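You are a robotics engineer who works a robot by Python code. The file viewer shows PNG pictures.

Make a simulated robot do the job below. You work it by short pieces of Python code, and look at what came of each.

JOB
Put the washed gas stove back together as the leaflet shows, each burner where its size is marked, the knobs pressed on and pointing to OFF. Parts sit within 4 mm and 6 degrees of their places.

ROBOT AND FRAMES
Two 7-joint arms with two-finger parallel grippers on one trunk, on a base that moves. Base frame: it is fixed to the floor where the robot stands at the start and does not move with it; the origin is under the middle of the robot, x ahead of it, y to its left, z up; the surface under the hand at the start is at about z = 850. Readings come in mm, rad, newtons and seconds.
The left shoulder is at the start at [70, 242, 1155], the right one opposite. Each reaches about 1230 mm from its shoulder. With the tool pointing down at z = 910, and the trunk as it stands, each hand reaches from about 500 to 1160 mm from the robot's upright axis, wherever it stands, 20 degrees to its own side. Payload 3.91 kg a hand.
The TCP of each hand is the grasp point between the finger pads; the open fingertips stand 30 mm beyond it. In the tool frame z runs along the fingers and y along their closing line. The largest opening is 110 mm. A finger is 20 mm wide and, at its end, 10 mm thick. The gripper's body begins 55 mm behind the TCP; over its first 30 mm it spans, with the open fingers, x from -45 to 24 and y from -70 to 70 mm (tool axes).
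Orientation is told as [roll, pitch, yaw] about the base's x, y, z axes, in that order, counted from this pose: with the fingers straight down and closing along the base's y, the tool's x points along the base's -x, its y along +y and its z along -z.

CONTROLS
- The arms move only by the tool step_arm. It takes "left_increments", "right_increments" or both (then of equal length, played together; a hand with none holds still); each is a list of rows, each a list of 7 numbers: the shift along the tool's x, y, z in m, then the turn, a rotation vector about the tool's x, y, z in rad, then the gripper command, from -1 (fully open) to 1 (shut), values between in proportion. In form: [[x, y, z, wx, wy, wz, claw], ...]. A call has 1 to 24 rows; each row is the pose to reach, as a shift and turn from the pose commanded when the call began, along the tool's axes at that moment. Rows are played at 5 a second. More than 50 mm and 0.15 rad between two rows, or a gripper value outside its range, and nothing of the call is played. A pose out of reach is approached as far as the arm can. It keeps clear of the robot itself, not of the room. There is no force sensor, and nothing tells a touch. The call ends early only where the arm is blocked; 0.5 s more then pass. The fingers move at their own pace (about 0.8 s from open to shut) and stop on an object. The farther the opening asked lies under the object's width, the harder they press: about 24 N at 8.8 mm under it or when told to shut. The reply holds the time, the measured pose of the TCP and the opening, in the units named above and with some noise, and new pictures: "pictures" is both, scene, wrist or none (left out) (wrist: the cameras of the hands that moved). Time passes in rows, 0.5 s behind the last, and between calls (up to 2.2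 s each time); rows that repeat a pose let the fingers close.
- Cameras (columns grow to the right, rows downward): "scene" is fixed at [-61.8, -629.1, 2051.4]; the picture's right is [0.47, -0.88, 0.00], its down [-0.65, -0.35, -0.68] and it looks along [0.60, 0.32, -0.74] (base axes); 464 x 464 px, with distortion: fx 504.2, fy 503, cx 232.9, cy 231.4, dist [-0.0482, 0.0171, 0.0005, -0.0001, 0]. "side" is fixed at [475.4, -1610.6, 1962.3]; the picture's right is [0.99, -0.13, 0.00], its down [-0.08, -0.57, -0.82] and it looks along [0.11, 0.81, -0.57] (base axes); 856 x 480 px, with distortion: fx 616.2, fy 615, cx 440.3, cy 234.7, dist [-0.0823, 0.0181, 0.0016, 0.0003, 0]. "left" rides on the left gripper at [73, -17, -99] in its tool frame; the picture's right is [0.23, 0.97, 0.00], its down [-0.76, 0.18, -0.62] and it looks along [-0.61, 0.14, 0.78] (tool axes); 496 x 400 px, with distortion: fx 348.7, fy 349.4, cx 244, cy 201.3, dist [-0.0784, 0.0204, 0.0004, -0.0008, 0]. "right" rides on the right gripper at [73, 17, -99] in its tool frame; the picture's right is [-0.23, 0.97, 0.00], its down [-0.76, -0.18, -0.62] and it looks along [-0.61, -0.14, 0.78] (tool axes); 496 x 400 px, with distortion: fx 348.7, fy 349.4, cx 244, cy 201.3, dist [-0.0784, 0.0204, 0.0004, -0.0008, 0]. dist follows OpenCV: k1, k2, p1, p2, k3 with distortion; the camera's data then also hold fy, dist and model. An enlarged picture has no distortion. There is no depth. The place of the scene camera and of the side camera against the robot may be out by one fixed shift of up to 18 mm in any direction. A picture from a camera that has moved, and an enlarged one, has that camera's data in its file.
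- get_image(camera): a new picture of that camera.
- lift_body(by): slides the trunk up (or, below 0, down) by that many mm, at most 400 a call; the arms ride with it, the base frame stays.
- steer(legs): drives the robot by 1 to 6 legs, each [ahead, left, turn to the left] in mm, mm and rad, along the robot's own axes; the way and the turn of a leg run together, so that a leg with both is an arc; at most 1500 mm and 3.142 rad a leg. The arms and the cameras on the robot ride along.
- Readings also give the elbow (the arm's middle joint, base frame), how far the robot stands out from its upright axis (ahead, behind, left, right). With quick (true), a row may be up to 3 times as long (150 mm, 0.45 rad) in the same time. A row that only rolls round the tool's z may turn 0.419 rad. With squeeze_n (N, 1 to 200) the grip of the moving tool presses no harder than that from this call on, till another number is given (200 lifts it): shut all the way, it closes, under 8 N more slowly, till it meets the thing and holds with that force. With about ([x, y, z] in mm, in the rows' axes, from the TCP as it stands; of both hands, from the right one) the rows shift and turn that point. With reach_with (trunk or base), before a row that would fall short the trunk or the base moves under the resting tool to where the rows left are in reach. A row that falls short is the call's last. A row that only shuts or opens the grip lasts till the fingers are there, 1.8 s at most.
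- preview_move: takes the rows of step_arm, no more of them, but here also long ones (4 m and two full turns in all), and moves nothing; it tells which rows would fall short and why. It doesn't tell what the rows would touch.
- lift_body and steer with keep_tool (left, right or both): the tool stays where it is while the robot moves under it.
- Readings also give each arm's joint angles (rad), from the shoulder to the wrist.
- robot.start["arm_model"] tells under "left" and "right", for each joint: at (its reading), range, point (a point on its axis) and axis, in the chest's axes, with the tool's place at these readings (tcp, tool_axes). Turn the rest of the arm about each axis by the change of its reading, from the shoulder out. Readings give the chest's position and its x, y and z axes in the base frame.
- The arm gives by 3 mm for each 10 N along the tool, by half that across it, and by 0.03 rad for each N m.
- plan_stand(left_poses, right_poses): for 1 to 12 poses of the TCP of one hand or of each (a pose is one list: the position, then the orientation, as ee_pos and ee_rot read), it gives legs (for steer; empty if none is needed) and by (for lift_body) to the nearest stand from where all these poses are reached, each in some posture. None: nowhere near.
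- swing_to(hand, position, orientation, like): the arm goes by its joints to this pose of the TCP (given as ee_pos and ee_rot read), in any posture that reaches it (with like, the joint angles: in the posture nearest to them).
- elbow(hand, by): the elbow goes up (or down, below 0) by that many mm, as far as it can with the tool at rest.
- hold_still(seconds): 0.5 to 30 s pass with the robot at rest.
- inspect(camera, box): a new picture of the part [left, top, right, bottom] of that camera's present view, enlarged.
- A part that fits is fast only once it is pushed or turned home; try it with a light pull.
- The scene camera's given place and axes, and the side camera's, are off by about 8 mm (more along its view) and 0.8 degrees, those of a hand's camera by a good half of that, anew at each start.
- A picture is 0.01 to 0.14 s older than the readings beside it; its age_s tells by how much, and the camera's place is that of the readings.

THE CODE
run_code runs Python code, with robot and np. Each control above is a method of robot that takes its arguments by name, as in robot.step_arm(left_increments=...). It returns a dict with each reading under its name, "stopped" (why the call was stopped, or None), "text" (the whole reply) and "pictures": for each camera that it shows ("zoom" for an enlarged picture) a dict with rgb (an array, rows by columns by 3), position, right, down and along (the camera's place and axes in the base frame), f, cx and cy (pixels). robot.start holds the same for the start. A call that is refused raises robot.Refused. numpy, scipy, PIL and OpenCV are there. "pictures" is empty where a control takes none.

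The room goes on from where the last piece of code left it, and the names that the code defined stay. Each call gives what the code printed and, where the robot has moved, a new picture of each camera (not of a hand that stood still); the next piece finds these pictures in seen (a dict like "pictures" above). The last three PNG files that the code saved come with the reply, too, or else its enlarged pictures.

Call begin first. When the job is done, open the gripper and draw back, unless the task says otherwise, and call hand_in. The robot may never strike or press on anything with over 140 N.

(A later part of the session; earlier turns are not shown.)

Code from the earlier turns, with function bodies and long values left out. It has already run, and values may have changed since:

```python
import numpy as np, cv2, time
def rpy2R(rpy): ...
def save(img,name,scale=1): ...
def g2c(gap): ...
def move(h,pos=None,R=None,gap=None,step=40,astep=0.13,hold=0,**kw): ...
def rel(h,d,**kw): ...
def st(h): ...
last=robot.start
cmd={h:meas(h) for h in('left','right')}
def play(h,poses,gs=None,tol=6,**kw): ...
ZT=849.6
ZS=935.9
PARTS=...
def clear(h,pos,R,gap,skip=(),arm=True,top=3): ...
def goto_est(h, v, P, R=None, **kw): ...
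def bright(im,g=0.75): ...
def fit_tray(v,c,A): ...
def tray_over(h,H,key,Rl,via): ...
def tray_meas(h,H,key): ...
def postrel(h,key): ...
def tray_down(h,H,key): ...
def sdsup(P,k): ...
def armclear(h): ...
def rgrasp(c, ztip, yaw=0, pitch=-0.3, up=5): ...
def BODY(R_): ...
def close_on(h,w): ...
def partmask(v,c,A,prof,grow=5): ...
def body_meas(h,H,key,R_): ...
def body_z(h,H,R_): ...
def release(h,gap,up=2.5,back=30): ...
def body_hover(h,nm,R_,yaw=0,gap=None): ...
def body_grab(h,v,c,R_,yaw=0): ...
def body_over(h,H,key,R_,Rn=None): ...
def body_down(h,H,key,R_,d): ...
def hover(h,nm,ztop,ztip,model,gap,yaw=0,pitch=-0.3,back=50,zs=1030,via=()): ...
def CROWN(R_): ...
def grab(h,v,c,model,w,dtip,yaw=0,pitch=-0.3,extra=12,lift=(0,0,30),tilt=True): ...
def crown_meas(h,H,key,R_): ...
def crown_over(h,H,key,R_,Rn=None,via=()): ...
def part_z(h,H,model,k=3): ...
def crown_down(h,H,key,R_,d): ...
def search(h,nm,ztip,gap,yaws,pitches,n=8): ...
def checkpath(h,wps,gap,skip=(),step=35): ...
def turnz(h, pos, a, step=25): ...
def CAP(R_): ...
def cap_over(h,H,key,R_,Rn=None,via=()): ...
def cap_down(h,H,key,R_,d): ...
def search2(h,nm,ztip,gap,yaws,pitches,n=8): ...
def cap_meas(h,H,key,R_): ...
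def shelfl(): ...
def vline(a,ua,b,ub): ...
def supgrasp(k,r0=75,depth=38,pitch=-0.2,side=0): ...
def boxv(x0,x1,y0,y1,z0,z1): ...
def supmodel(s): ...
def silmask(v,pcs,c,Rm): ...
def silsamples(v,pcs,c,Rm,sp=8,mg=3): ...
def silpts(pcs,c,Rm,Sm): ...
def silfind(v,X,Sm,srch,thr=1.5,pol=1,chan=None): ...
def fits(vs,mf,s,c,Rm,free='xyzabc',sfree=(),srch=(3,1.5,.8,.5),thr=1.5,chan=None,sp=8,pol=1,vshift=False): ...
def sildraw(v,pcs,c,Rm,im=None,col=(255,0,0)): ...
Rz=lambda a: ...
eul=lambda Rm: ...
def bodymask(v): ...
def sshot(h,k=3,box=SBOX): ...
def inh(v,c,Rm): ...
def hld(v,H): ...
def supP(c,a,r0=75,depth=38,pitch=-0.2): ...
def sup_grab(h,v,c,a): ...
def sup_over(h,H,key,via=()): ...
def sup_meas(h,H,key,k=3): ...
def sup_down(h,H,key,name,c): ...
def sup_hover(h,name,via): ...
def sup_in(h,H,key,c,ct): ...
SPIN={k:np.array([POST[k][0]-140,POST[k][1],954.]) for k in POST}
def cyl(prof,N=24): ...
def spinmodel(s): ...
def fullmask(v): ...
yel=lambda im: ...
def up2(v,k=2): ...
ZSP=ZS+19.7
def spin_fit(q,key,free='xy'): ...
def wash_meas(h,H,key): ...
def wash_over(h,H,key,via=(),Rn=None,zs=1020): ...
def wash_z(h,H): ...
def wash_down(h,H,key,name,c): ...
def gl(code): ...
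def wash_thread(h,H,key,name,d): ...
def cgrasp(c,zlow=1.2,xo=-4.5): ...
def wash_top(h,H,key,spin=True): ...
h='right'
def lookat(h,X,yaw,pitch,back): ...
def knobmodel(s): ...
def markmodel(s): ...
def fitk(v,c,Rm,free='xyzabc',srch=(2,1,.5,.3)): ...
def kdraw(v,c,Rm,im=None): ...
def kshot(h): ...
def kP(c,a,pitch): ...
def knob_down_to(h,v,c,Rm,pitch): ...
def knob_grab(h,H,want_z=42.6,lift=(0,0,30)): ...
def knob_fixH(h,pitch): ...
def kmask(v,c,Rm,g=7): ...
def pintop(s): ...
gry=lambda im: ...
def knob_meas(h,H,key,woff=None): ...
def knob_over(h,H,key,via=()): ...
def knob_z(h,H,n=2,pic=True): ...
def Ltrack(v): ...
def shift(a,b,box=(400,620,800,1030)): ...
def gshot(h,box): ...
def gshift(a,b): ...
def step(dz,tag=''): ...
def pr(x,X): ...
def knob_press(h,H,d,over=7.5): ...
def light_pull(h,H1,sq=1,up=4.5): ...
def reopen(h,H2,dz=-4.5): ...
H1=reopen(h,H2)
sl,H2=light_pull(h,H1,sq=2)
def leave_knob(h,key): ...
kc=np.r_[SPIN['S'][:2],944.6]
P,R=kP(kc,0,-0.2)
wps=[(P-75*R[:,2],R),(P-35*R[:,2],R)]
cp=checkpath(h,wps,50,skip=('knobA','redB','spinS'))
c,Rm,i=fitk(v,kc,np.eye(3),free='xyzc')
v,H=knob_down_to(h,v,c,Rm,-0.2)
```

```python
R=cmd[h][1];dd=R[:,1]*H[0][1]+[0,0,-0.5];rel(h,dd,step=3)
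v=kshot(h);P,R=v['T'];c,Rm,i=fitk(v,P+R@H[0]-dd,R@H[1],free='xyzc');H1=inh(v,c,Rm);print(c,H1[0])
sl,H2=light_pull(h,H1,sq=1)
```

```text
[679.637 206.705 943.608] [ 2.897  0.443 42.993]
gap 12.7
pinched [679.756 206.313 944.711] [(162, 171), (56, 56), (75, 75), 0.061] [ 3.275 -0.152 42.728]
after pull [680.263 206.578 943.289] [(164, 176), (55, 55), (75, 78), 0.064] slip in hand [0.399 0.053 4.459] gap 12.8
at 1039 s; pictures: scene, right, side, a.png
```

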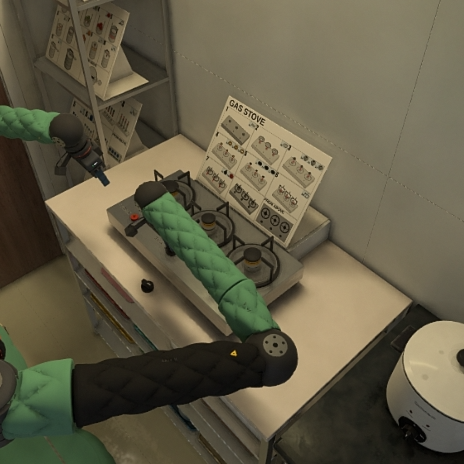

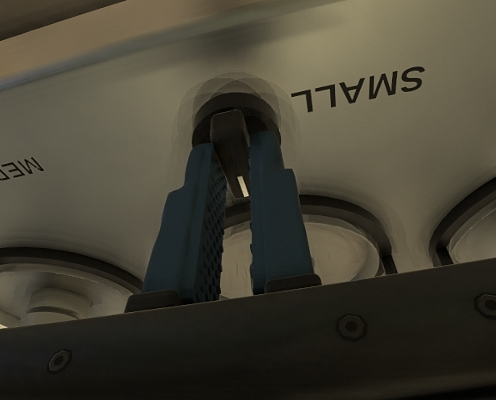

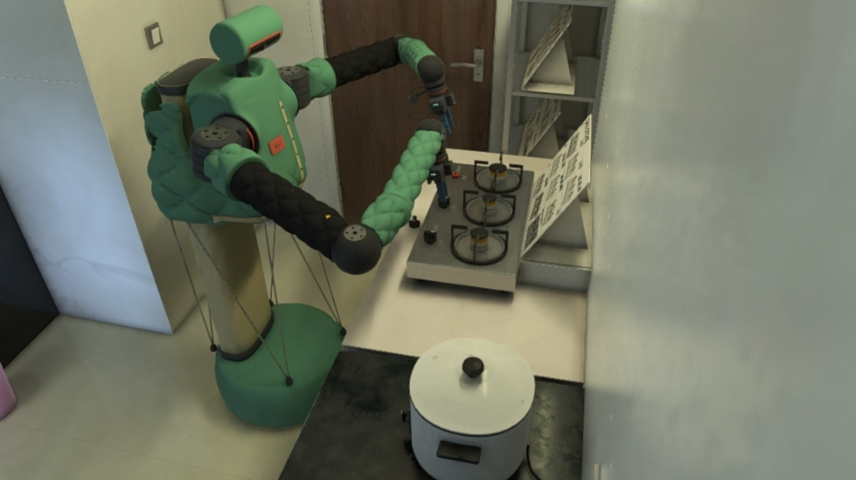

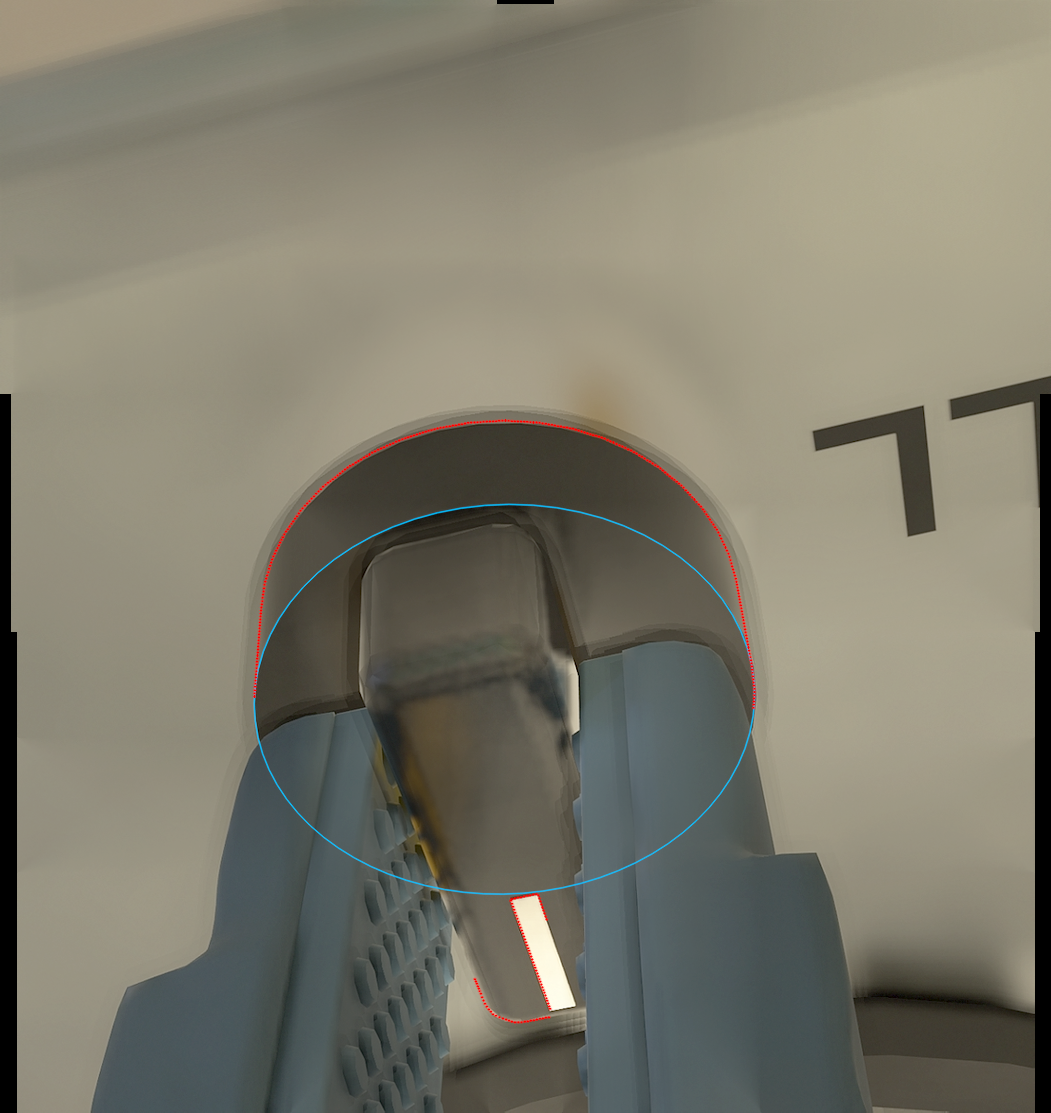

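```python
H1=reopen(h,H2)
sl,H2=light_pull(h,H1,sq=2)
```

```text
open [679.29  206.48  944.396] [-0.21 -0.14 -0.13] [(159, 169), (90, 90), (75, 75), 0.055] [ 2.503  0.72  44.058]
gap 12.6
pinched [679.998 206.656 944.04 ] [(157, 164), (50, 50), (76, 76), 0.062] [ 2.563 -0.142 43.699]
after pull [679.393 206.469 945.168] [(165, 178), (61, 61), (74, 81), 0.068] slip in hand [1.121 0.005 2.514] gap 13.0
at 1047 s; pictures: scene, side, a.png
```

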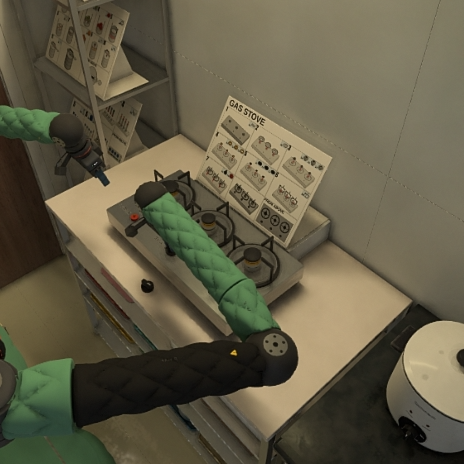

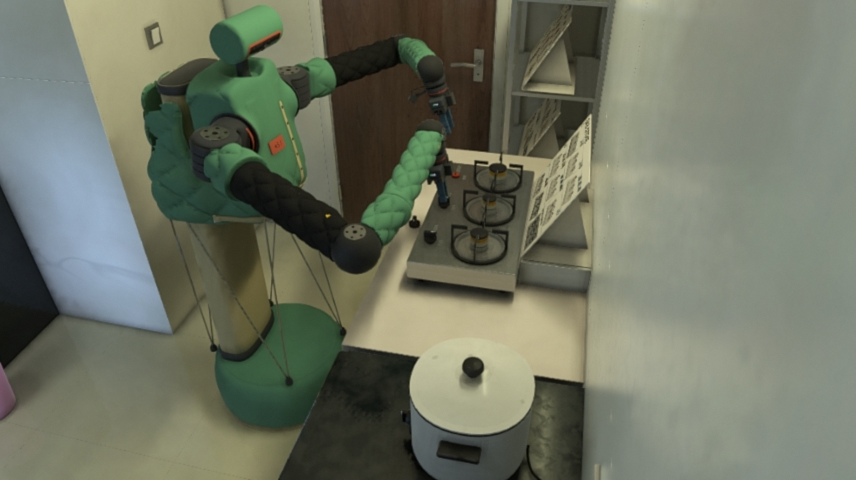

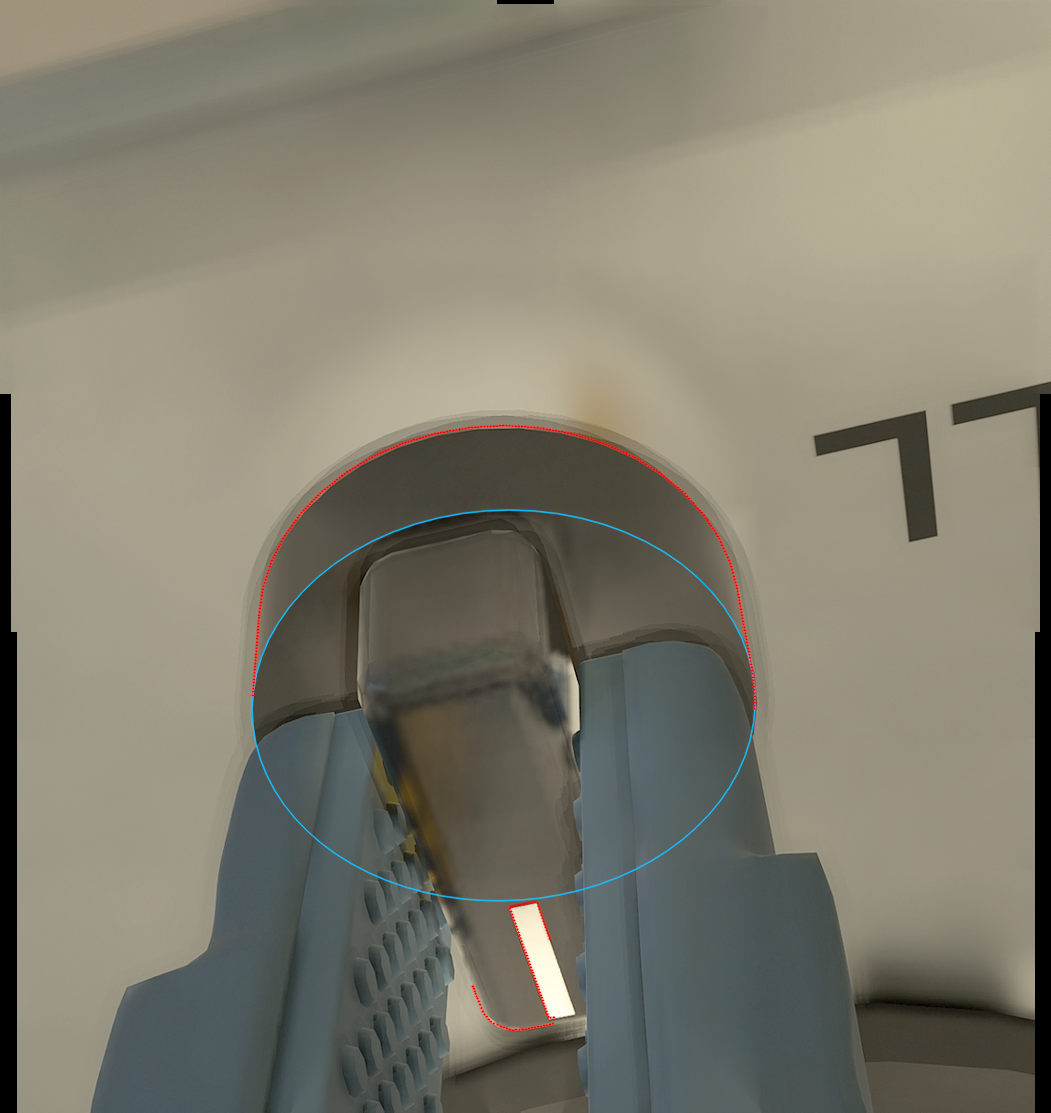

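```python
H1=reopen(h,H2,dz=-4.8)
if abs(H1[0][1])>.45:
    R=cmd[h][1];dd=R[:,1]*H1[0][1]+[0,0,-0.6];rel(h,dd,step=3)
    v=kshot(h);P,R=v['T'];c,Rm,i=fitk(v,P+R@H1[0]-dd,R@H1[1],free='xyzc');H1=inh(v,c,Rm);print(c,H1[0])
play(h,[cmd[h]]*10,[g2c(16)]+[1.0]*9,squeeze_n=6);rel(h,[0,0,-1.5],step=1.5);play(h,[cmd[h]]*4,[1.0]*4,squeeze_n=200);print(last[h+'_finger_gap'])
knob_z(h,H1,1);rel(h,[0,0,-5.5],step=1.5,tol=14);knob_z(h,H1,3)
rel(h,[0,0,4.5],step=2,tol=14);knob_z(h,H1,1)
play(h,[cmd[h]]*4,[g2c(g) for g in (12,16,22,22)]);rel(h,[0,0,3.5],step=2)
v=kshot(h);c0,Rk,i=fitk(v,hld(v,H1)[0]*[1,1,0]+[0,0,944.3],np.eye(3),free='xyzc');H1=inh(v,c0,Rk);print('released',c0,eul(Rk),i,H1[0])
sl,H2=light_pull(h,H1,sq=2)
```

```text
open [679.353 206.444 944.038] [-0.54 -0.31 -0.39] [(155, 173), (87, 87), (76, 76), 0.063] [ 3.568  0.957 43.18 ]
[680.067 206.304 944.085] [ 2.966 -0.335 42.669]
12.1
cmd z 943.9  knob z 943.60  lag [-0.54 -0.27 -0.26]  tilt [-0.43 -0.53 -0.34]
cmd z 938.4  knob z 943.60  lag [-0.59 -0.3   5.25]  tilt [-0.43 -0.59 -0.34]
cmd z 942.9  knob z 943.60  lag [-0.53 -0.17  0.75]  tilt [-0.43 -0.59 -0.34]
released [680.189 205.99  943.707] [0.   0.   0.18] [(197, 210), (94, 95), (75, 78), 0.06] [ 3.729 -0.621 44.382]
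gap 12.6
pinched [680.185 205.951 943.79 ] [(162, 170), (58, 58), (80, 80), 0.059] [ 3.408 -0.09  44.326]
after pull [679.989 205.826 944.964] [(173, 181), (63, 63), (78, 82), 0.072] slip in hand [1.339 0.025 2.575] gap 12.6
at 1067 s; pictures: scene, side, a.png
```

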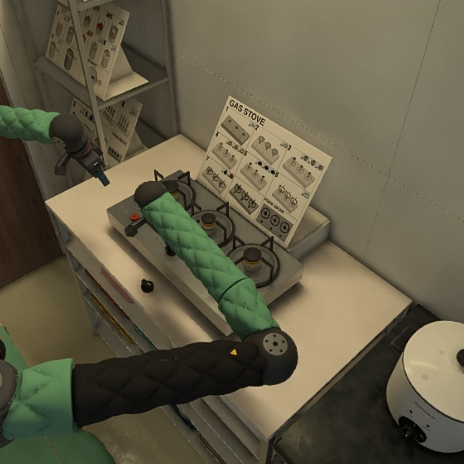

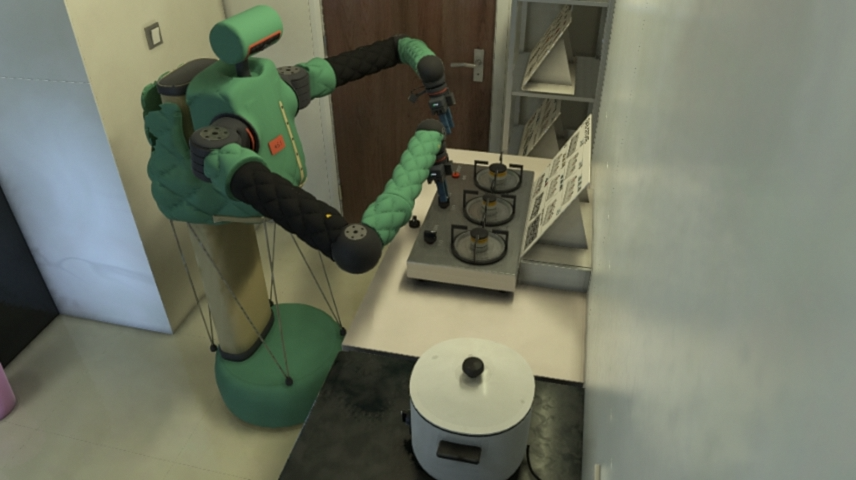

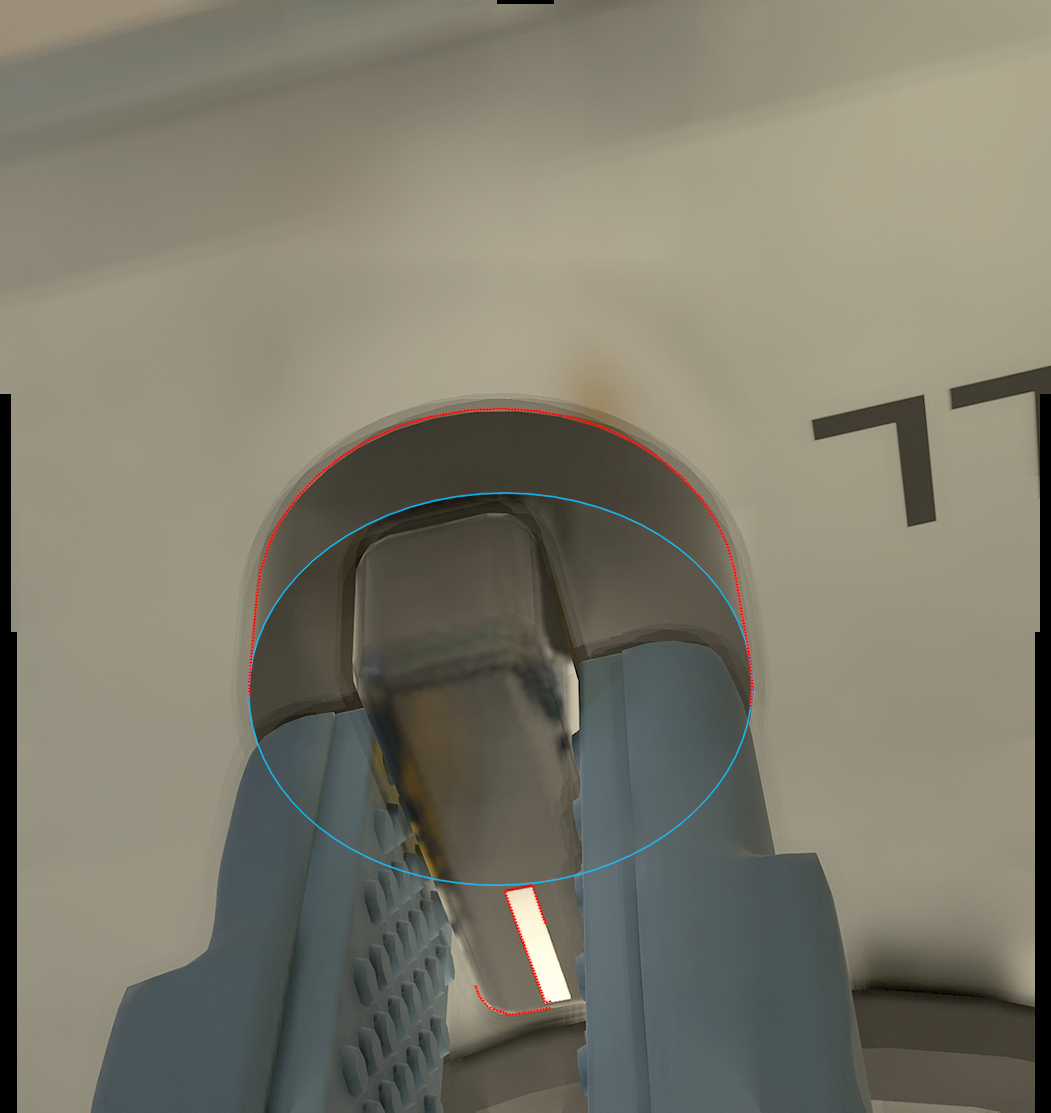

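```python
leave_knob(h,'S')
move(h,[640,150,1070],step=20);move(h,[600,-220,1130],rpy2R([0,-0.1,0]),step=30)
h='left';kc=np.r_[PARTS['knobC'][0],ZT]
P,R=rgrasp(kc,ZT+4.5,0,-0.3,up=6);print(clear(h,P,R,52,skip=('knobC',)))
for spot in ((680,680),(640,660),(600,640)):
    P2,R2=rgrasp(spot,ZT+4.5,1.571,-0.3,up=6);print(spot,clear(h,P2,R2,52));P2,R2=kP(np.r_[spot,ZT],0,-0.2);print(clear(h,P2,R2,30))
wps=[([580,300,1060],R),([572,215,1000],R),(P-55*R[:,2],R),(P,R)];cp=checkpath(h,wps,56,skip=('knobC',));print(cp);assert cp[0][0]>15
for a_,b_ in wps[:-1]: move(h,a_,b_,gap=60,step=20)
st(h);v=kshot(h);c,Rm,i=fitk(v,kc,Rz(-np.pi/2),free='xyc',srch=(4,3,2,1));c,Rm,i=fitk(v,c,Rm,free='xyzc');print(c,eul(Rm),i);save(bright(kdraw(v,c,Rm),.6),'a.png')
```

```text
resting [680.577 205.928 943.924] [ 0.02 -0.4   0.15] [(262, 272), (86, 86), (64, 72), 0.041]
([(31.8, 'body', 'stove'), (37.6, 'fing', 'stove'), (56.8, 'body', 'knobA')], (array([ 1.27,  0.6 , -1.53,  2.27, -2.15,  1.66, -1.49]), np.float64(0.0)))
(680, 680) ([(47.3, 'cam', 'stove'), (80.8, 'body', 'shelf'), (91.6, 'cam', 'supC')], (array([ 1.27,  1.23, -1.45,  1.99, -1.94,  1.67, -0.8 ]), np.float64(0.0)))
([(82.1, 'body', 'shelf'), (113.1, 'body', 'stove'), (113.7, 'fore', 'shelf')], (array([ 1.3 ,  1.37, -1.48,  2.04, -1.83,  1.29, -2.44]), np.float64(0.0)))
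(640, 660) ([(28.4, 'cam', 'stove'), (88.2, 'body', 'stove'), (88.3, 'wrist', 'stove')], (array([ 1.26,  1.26, -1.46,  2.09, -1.94,  1.69, -0.73]), np.float64(0.0)))
([(93.8, 'body', 'stove'), (126.2, 'body', 'shelf'), (128.8, 'cam', 'stove')], (array([ 1.3 ,  1.41, -1.49,  2.14, -1.85,  1.29, -2.37]), np.float64(0.0)))
(600, 640) ([(9.5, 'cam', 'stove'), (69.3, 'body', 'stove'), (77.5, 'wrist', 'stove')], (array([ 1.25,  1.29, -1.47,  2.19, -1.94,  1.7 , -0.66]), np.float64(0.0)))
([(75.6, 'body', 'stove'), (112.8, 'fing', 'stove'), (130.0, 'cam', 'stove')], (array([ 1.29,  1.45, -1.51,  2.24, -1.88,  1.29, -2.3 ]), np.float64(0.0)))
[(31.8, 'body', 'stove'), (45.7, 'fing', 'stove'), (48.6, 'fing', 'stove')]
left pos [562.23  210.127 935.4  ] rpy [ 0.003 -0.301  0.   ] gap 60.1 cmd [560.737 210.    935.304] [ 0.  -0.3 -0. ] q [1.395, 0.6, -1.534, 2.351, -2.025, 1.679, -1.415] t 1082.8
[582.965 209.557 849.637] [  0.     0.   -80.08] [(244, 254), (100, 100), (60, 63), 0.055]
at 1083 s; pictures: scene, right, left, side, b.png, a.png
```

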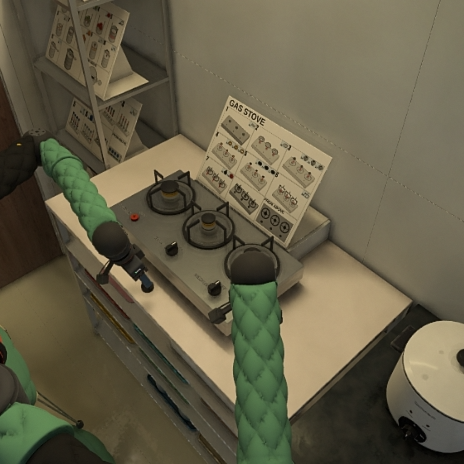

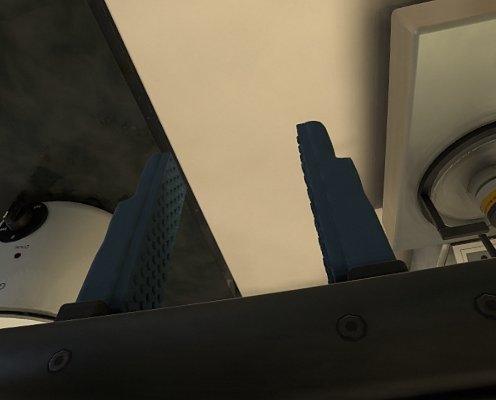

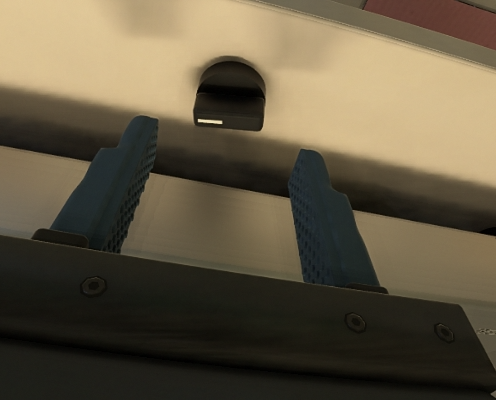

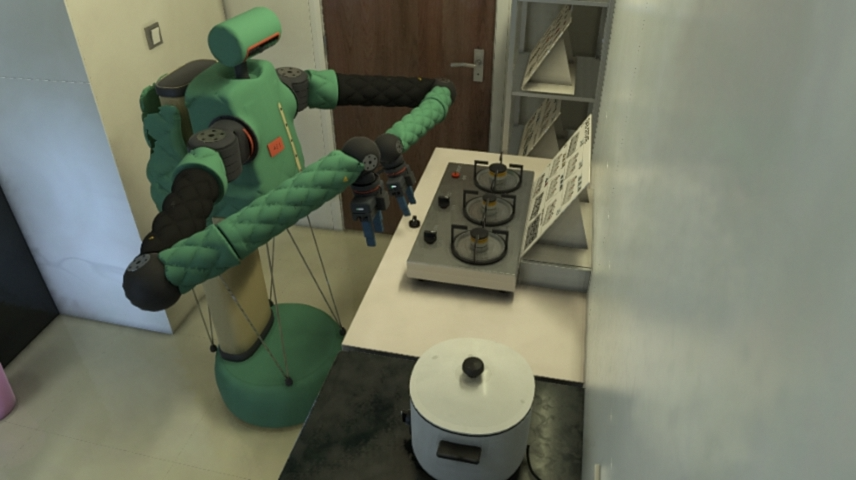

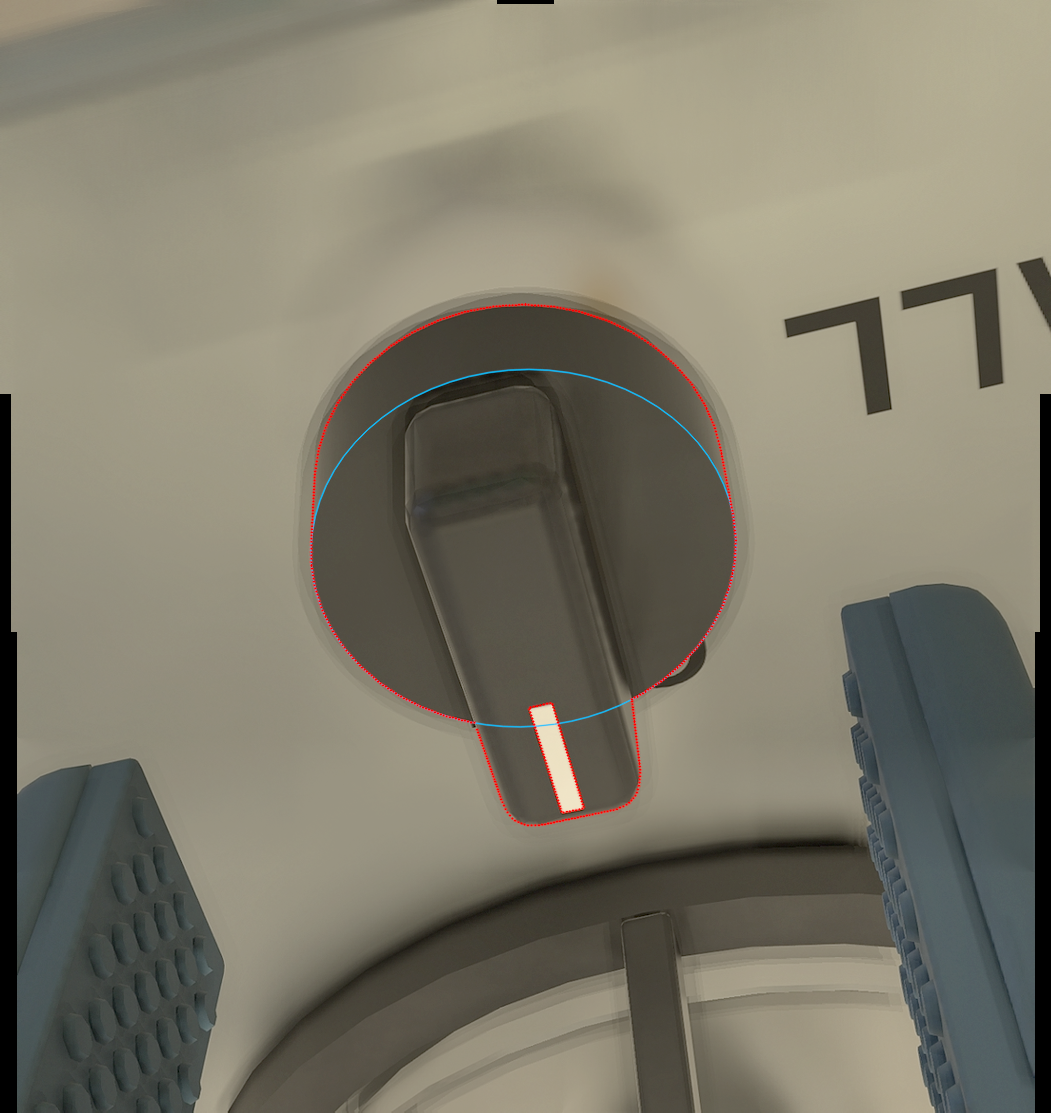

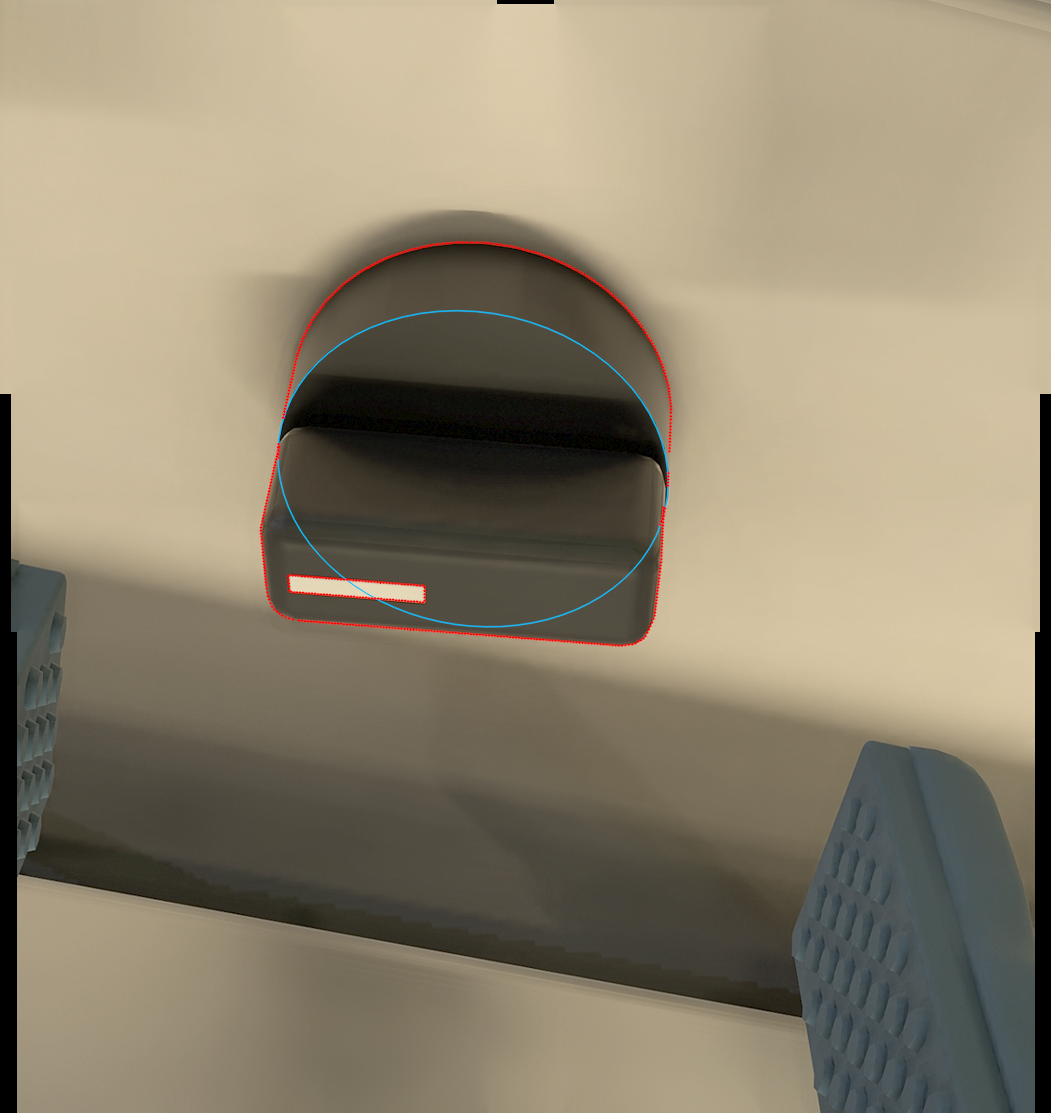

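```python
a=np.radians(eul(Rm)[2])+np.pi/2;P,R=rgrasp(c,c[2]+5,a,-0.3,up=9);o=clear(h,P,R,52,skip=('knobC',));print(o);assert o[0][0][0]>15
goto_est(h,v,P-32*R[:,2],R,step=10,gap=54);goto_est(h,v,P,R,step=5)
v=kshot(h);c2,R2,i=fitk(v,c,Rm,free='xyzc');H=inh(v,c2,R2);print('down',c2,eul(R2),i,H[0],'want',R.T@(c-P));save(bright(kdraw(v,c2,R2),.6),'a.png')
assert abs(H[0][1])<2.5
close_on(h,38);rel(h,[0,0,8],step=4);rel(h,[-8,0,30],step=12)
v=kshot(h);c,Rm,i=fitk(v,*hld(v,H));H=inh(v,c,Rm);print('held',c,eul(Rm),i,H[0]);save(bright(kdraw(v,c,Rm),.6),'b.png')
```

```text
([(21.9, 'body', 'stove'), (31.7, 'fing', 'stove'), (55.1, 'body', 'knobA')], (array([ 1.32,  0.58, -1.58,  2.27, -2.11,  1.68, -1.29]), np.float64(0.0)))
down [582.108 210.199 848.896] [  0.     0.   -79.09] [(317, 321), (128, 128), (81, 81), 0.078] [ 3.219 -0.384 34.665] want [ 4.137  0.    33.954]
gap 37.0
held [575.402 211.93  887.297] [ -0.09   0.12 -78.92] [(190, 190), (127, 127), (56, 66), 0.078] [ 2.879  0.291 34.779]
at 1091 s; pictures: scene, left, side, a.png, b.png
```

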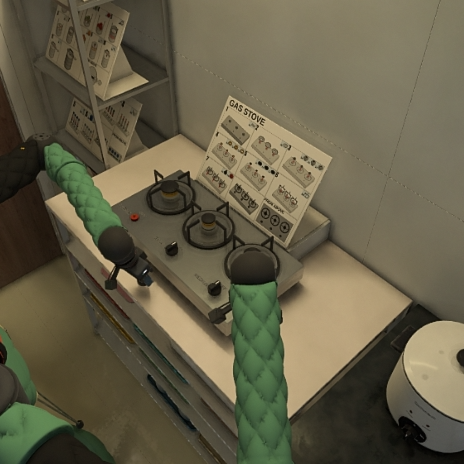

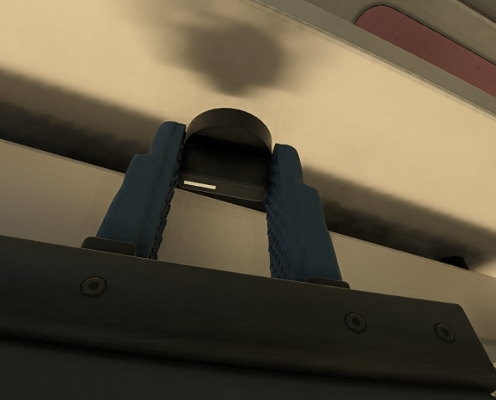

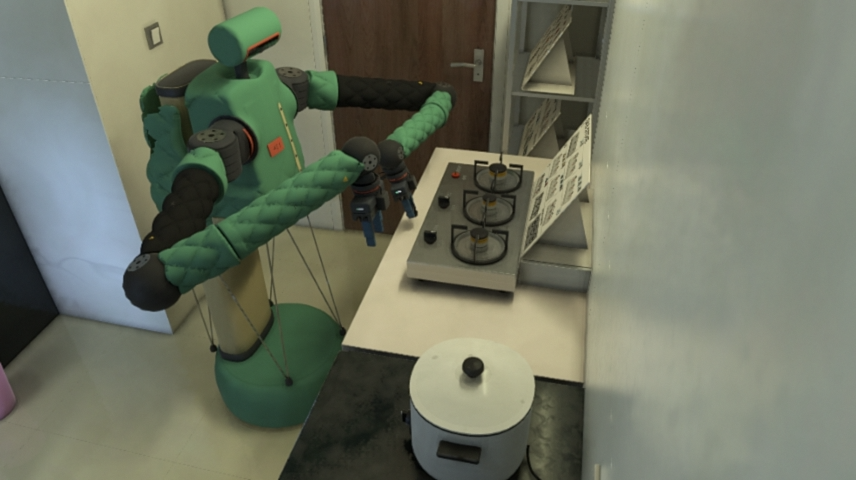

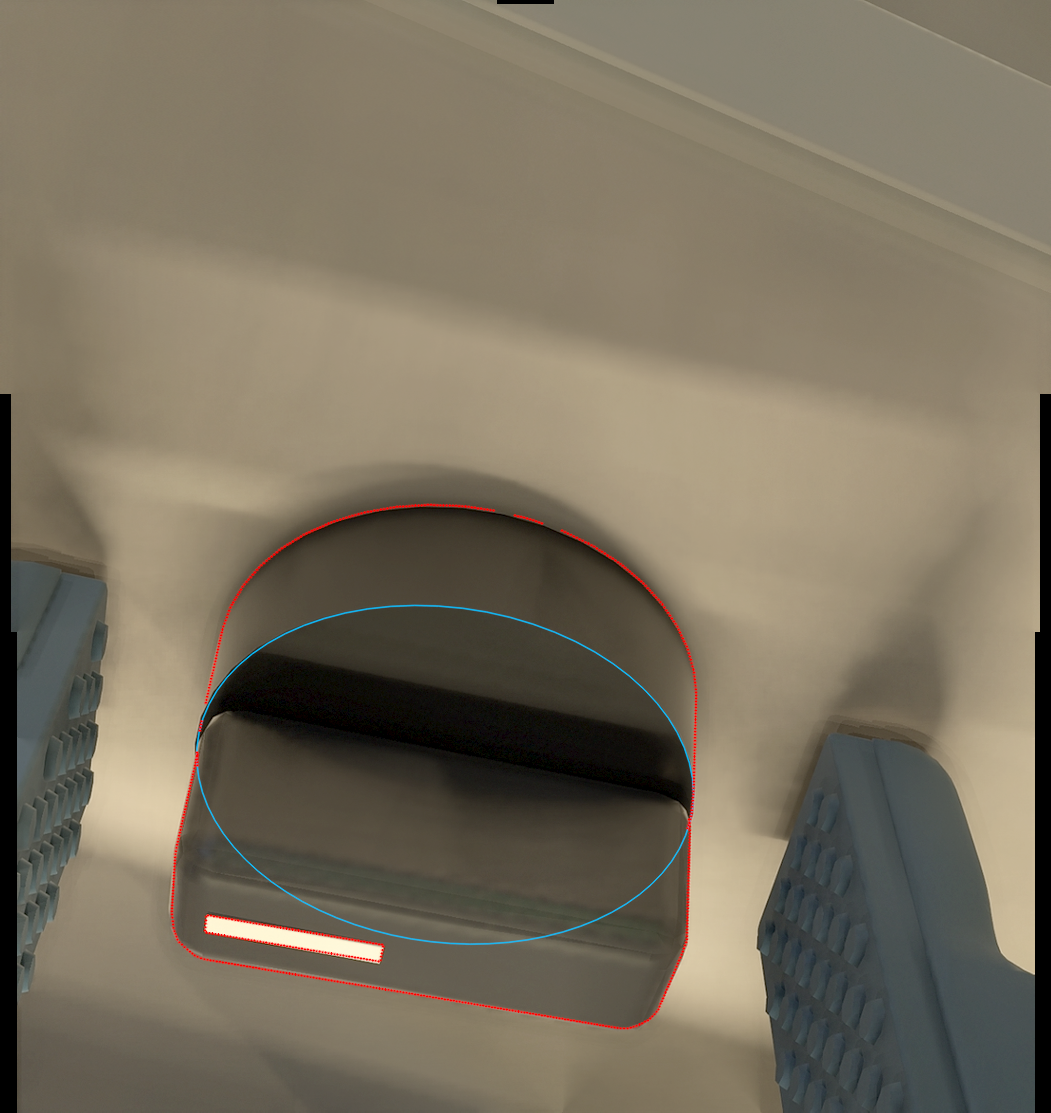

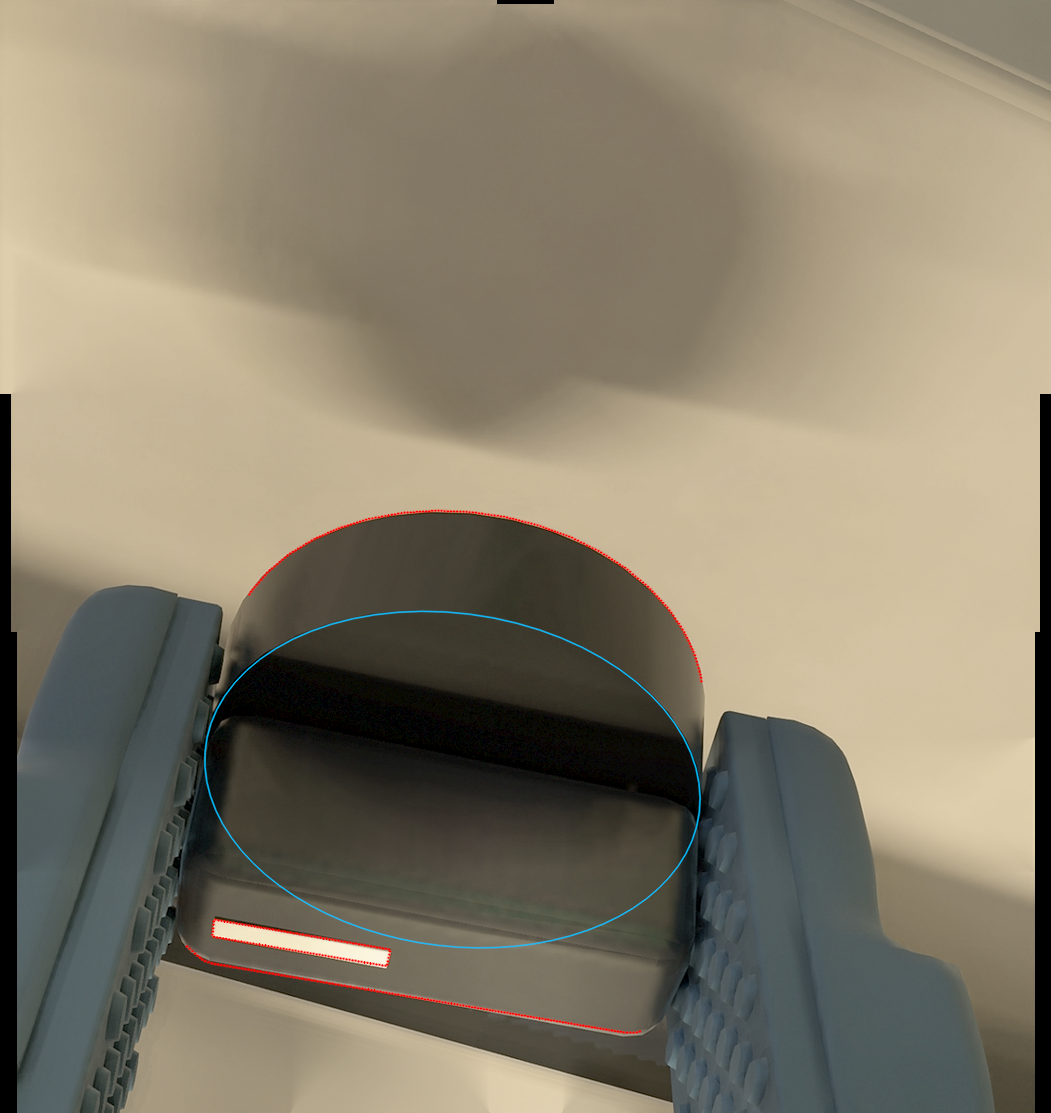

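```python
zg=cmd[h][0][2]-38;Rg=cmd[h][1];ang=-np.radians(eul(Rm)[2]);R2=Rz(ang)@Rg
spot=np.array([680,675.]);P2=np.r_[spot-(R2@H[0])[:2],zg]
wps=[([560,215,1050],Rg),([600,560,1060],Rg),(P2+[0,0,130],R2),(P2+[0,0,20],R2),(P2,R2)]
cp=checkpath(h,wps,52,skip=('knobC',));print(cp);assert cp[0][0]>18
move(h,*wps[0],step=20);move(h,*wps[1],step=28);turnz(h,wps[2][0],ang);move(h,*wps[3],step=15);print(armclear(h))
move(h,P2+[0,0,4],R2,step=5);move(h,P2+[0,0,-1.0],R2,step=1.5)
v=kshot(h);c,Rm,i=fitk(v,*hld(v,H));print('set',c,eul(Rm),i,'lag',v['T'][0]-cmd[h][0]);assert c[2]<ZT+1.8
release(h,56,up=0,back=40)
PARTS['knobC']=(tuple(c[:2]),19,877)
P,R=kP(np.r_[c[:2],ZT],np.radians(eul(Rm)[2]),-0.2)
wps=[(cmd[h][0]+[0,0,40],cmd[h][1]),(P-70*R[:,2],R),(P-35*R[:,2],R)];cp=checkpath(h,wps,56);print(cp);assert cp[0][0]>10
for a_,b_ in wps: move(h,a_,b_,step=15)
v=kshot(h);c,Rm,i=fitk(v,np.r_[c[:2],ZT],Rz(np.radians(eul(Rm)[2])),free='xyc',srch=(3,2,1));c,Rm,i=fitk(v,c,Rm,free='xyzc');print(c,eul(Rm),i);save(bright(kdraw(v,c,Rm),.6),'a.png')
```

```text
[(41.4, 'cam', 'stove'), (43.3, 'fing', 'stove'), (47.4, 'cam', 'stove')]
([(126.1, 'stove'), (129.9, 'shelf')], array([ 292.,  934., 1119.]))
set [680.899 674.9   849.835] [ 0.43 -0.07 -0.42] [(189, 191), (111, 111), (77, 77), 0.061] lag [0.858 0.204 1.463]
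[(22.4, 'fing', 'knobC'), (34.8, 'fing', 'knobC'), (53.0, 'fing', 'knobC')]
[681.252 674.236 850.299] [ 0.    0.   -1.34] [(241, 263), (84, 84), (60, 60), 0.031]
at 1113 s; pictures: scene, left, side, a.png
```

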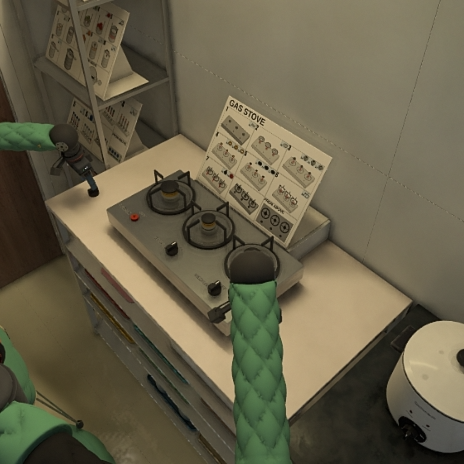

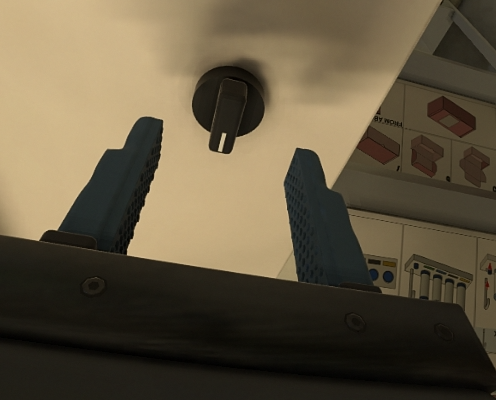

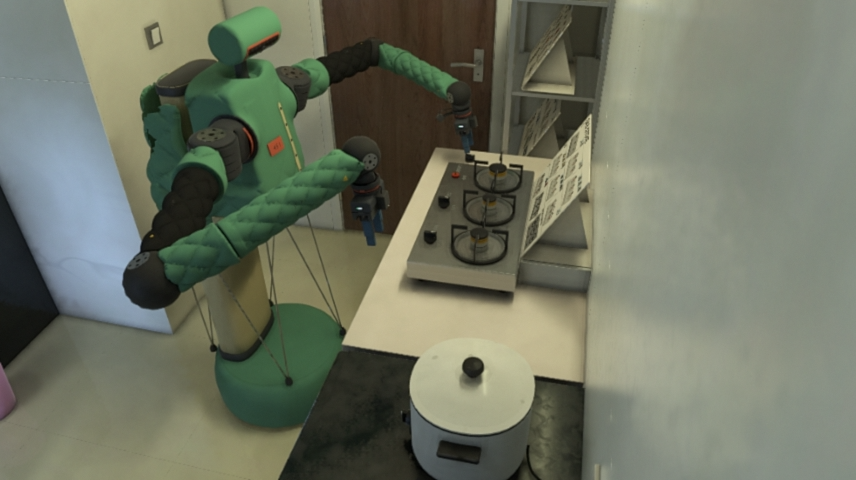

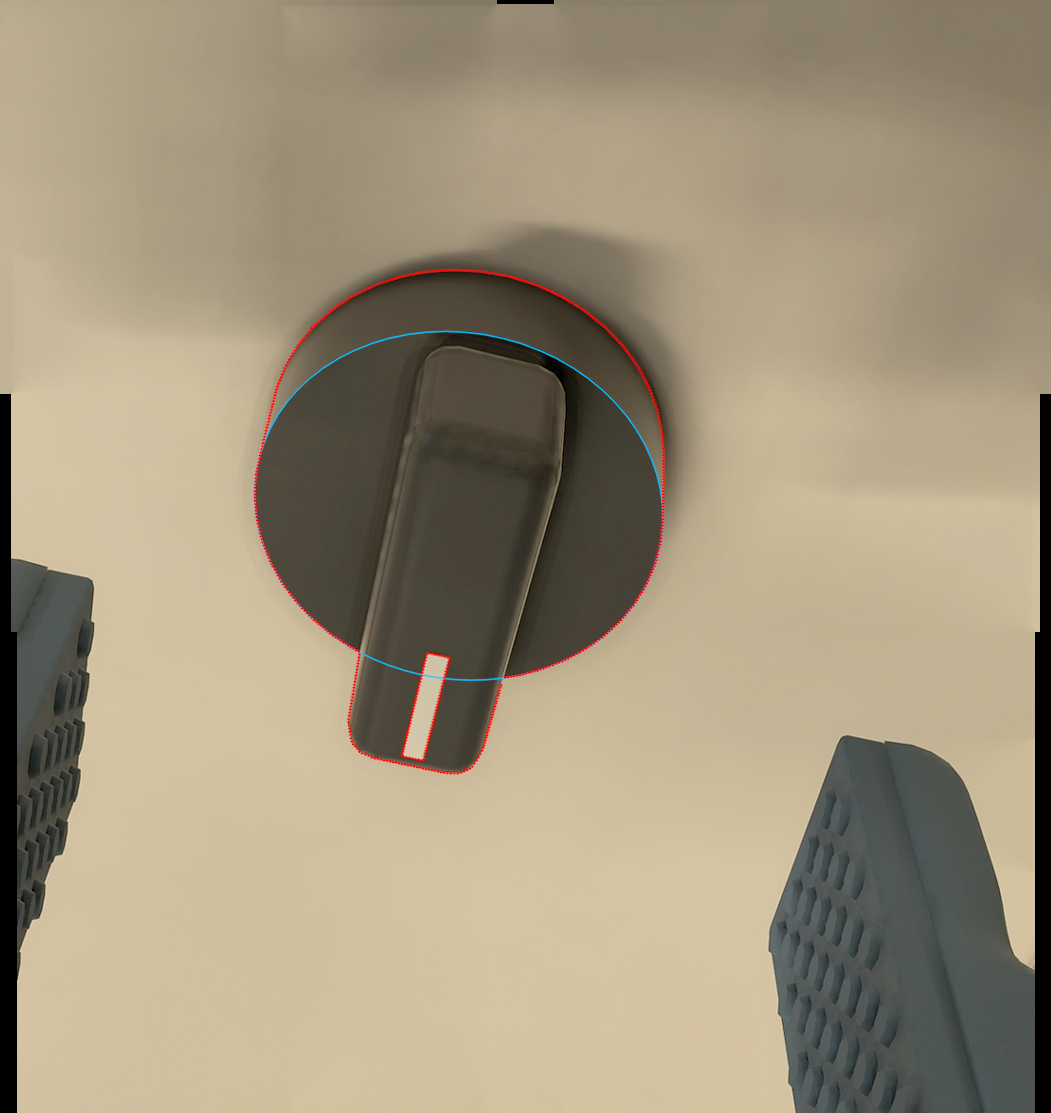

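```python
P,R=kP(c,np.radians(eul(Rm)[2]),-0.2)
v,H=knob_down_to(h,v,c,Rm,-0.2);assert abs(H[0][1])<2.5
H=knob_grab(h,H,want_z=(R.T@(c-P))[2]);H=knob_fixH(h,-0.2);Rt=H[1].T
move(h,[665,660,1055],Rt,step=22);T=np.r_[SPIN['L'][:2],ZSP]
move(h,T+[-5,0,55]-Rt@H[0],Rt,step=22);move(h,T+[0,0,30]-Rt@H[0],Rt,step=8)
woff=np.array([0.,-0.2,0])
d,_=knob_meas(h,H,'L',woff);assert np.linalg.norm(d[:2])<4
import shutil;shutil.copy('a.png','b.png')
rel(h,[d[0],d[1],d[2]+4],step=5)
d,_=knob_meas(h,H,'L',woff)
```

```text
down [680.929 674.075 849.322] [ 0.    0.   -1.41] [(205, 221), (89, 89), (70, 72), 0.035] [ 3.703  1.565 42.764] want [ 4.094 -0.    43.054]
gap 12.1
held [682.42  676.418 888.268] [ 0.26 -0.32 -1.2 ] [(148, 149), (84, 84), (40, 40), 0.04] [ 4.374  0.288 43.228]
in hand [ 4.473  0.223 43.237] [(151, 151), (91, 91), (32, 32), 0.027]
knob [680.646 396.961 985.77 ] [-0.19  0.12  0.11] [(148, 150), (90, 90), (49, 49), 0.052] slip [-0.048  0.017  0.17 ]
washer [678.027 396.513 944.9  ] [(94, 96, 0.04), (41, 44, 0.0)]
washer free z [678.289 396.539 944.386]
offset [ -2.619  -0.647 -30.17 ]
knob [679.008 398.324 959.009] [-0.19  0.12  0.11] [(126, 150), (90, 91), (47, 47), 0.035] slip [0.078 0.007 0.173]
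washer [678.244 397.726 944.9  ] [(31, 31, 0.01), (44, 44, -0.01)]
washer free z [678.375 397.737 944.676]
offset [-0.764 -0.798 -3.409]
at 1130 s; pictures: scene, left, side, b.png, a.png
```

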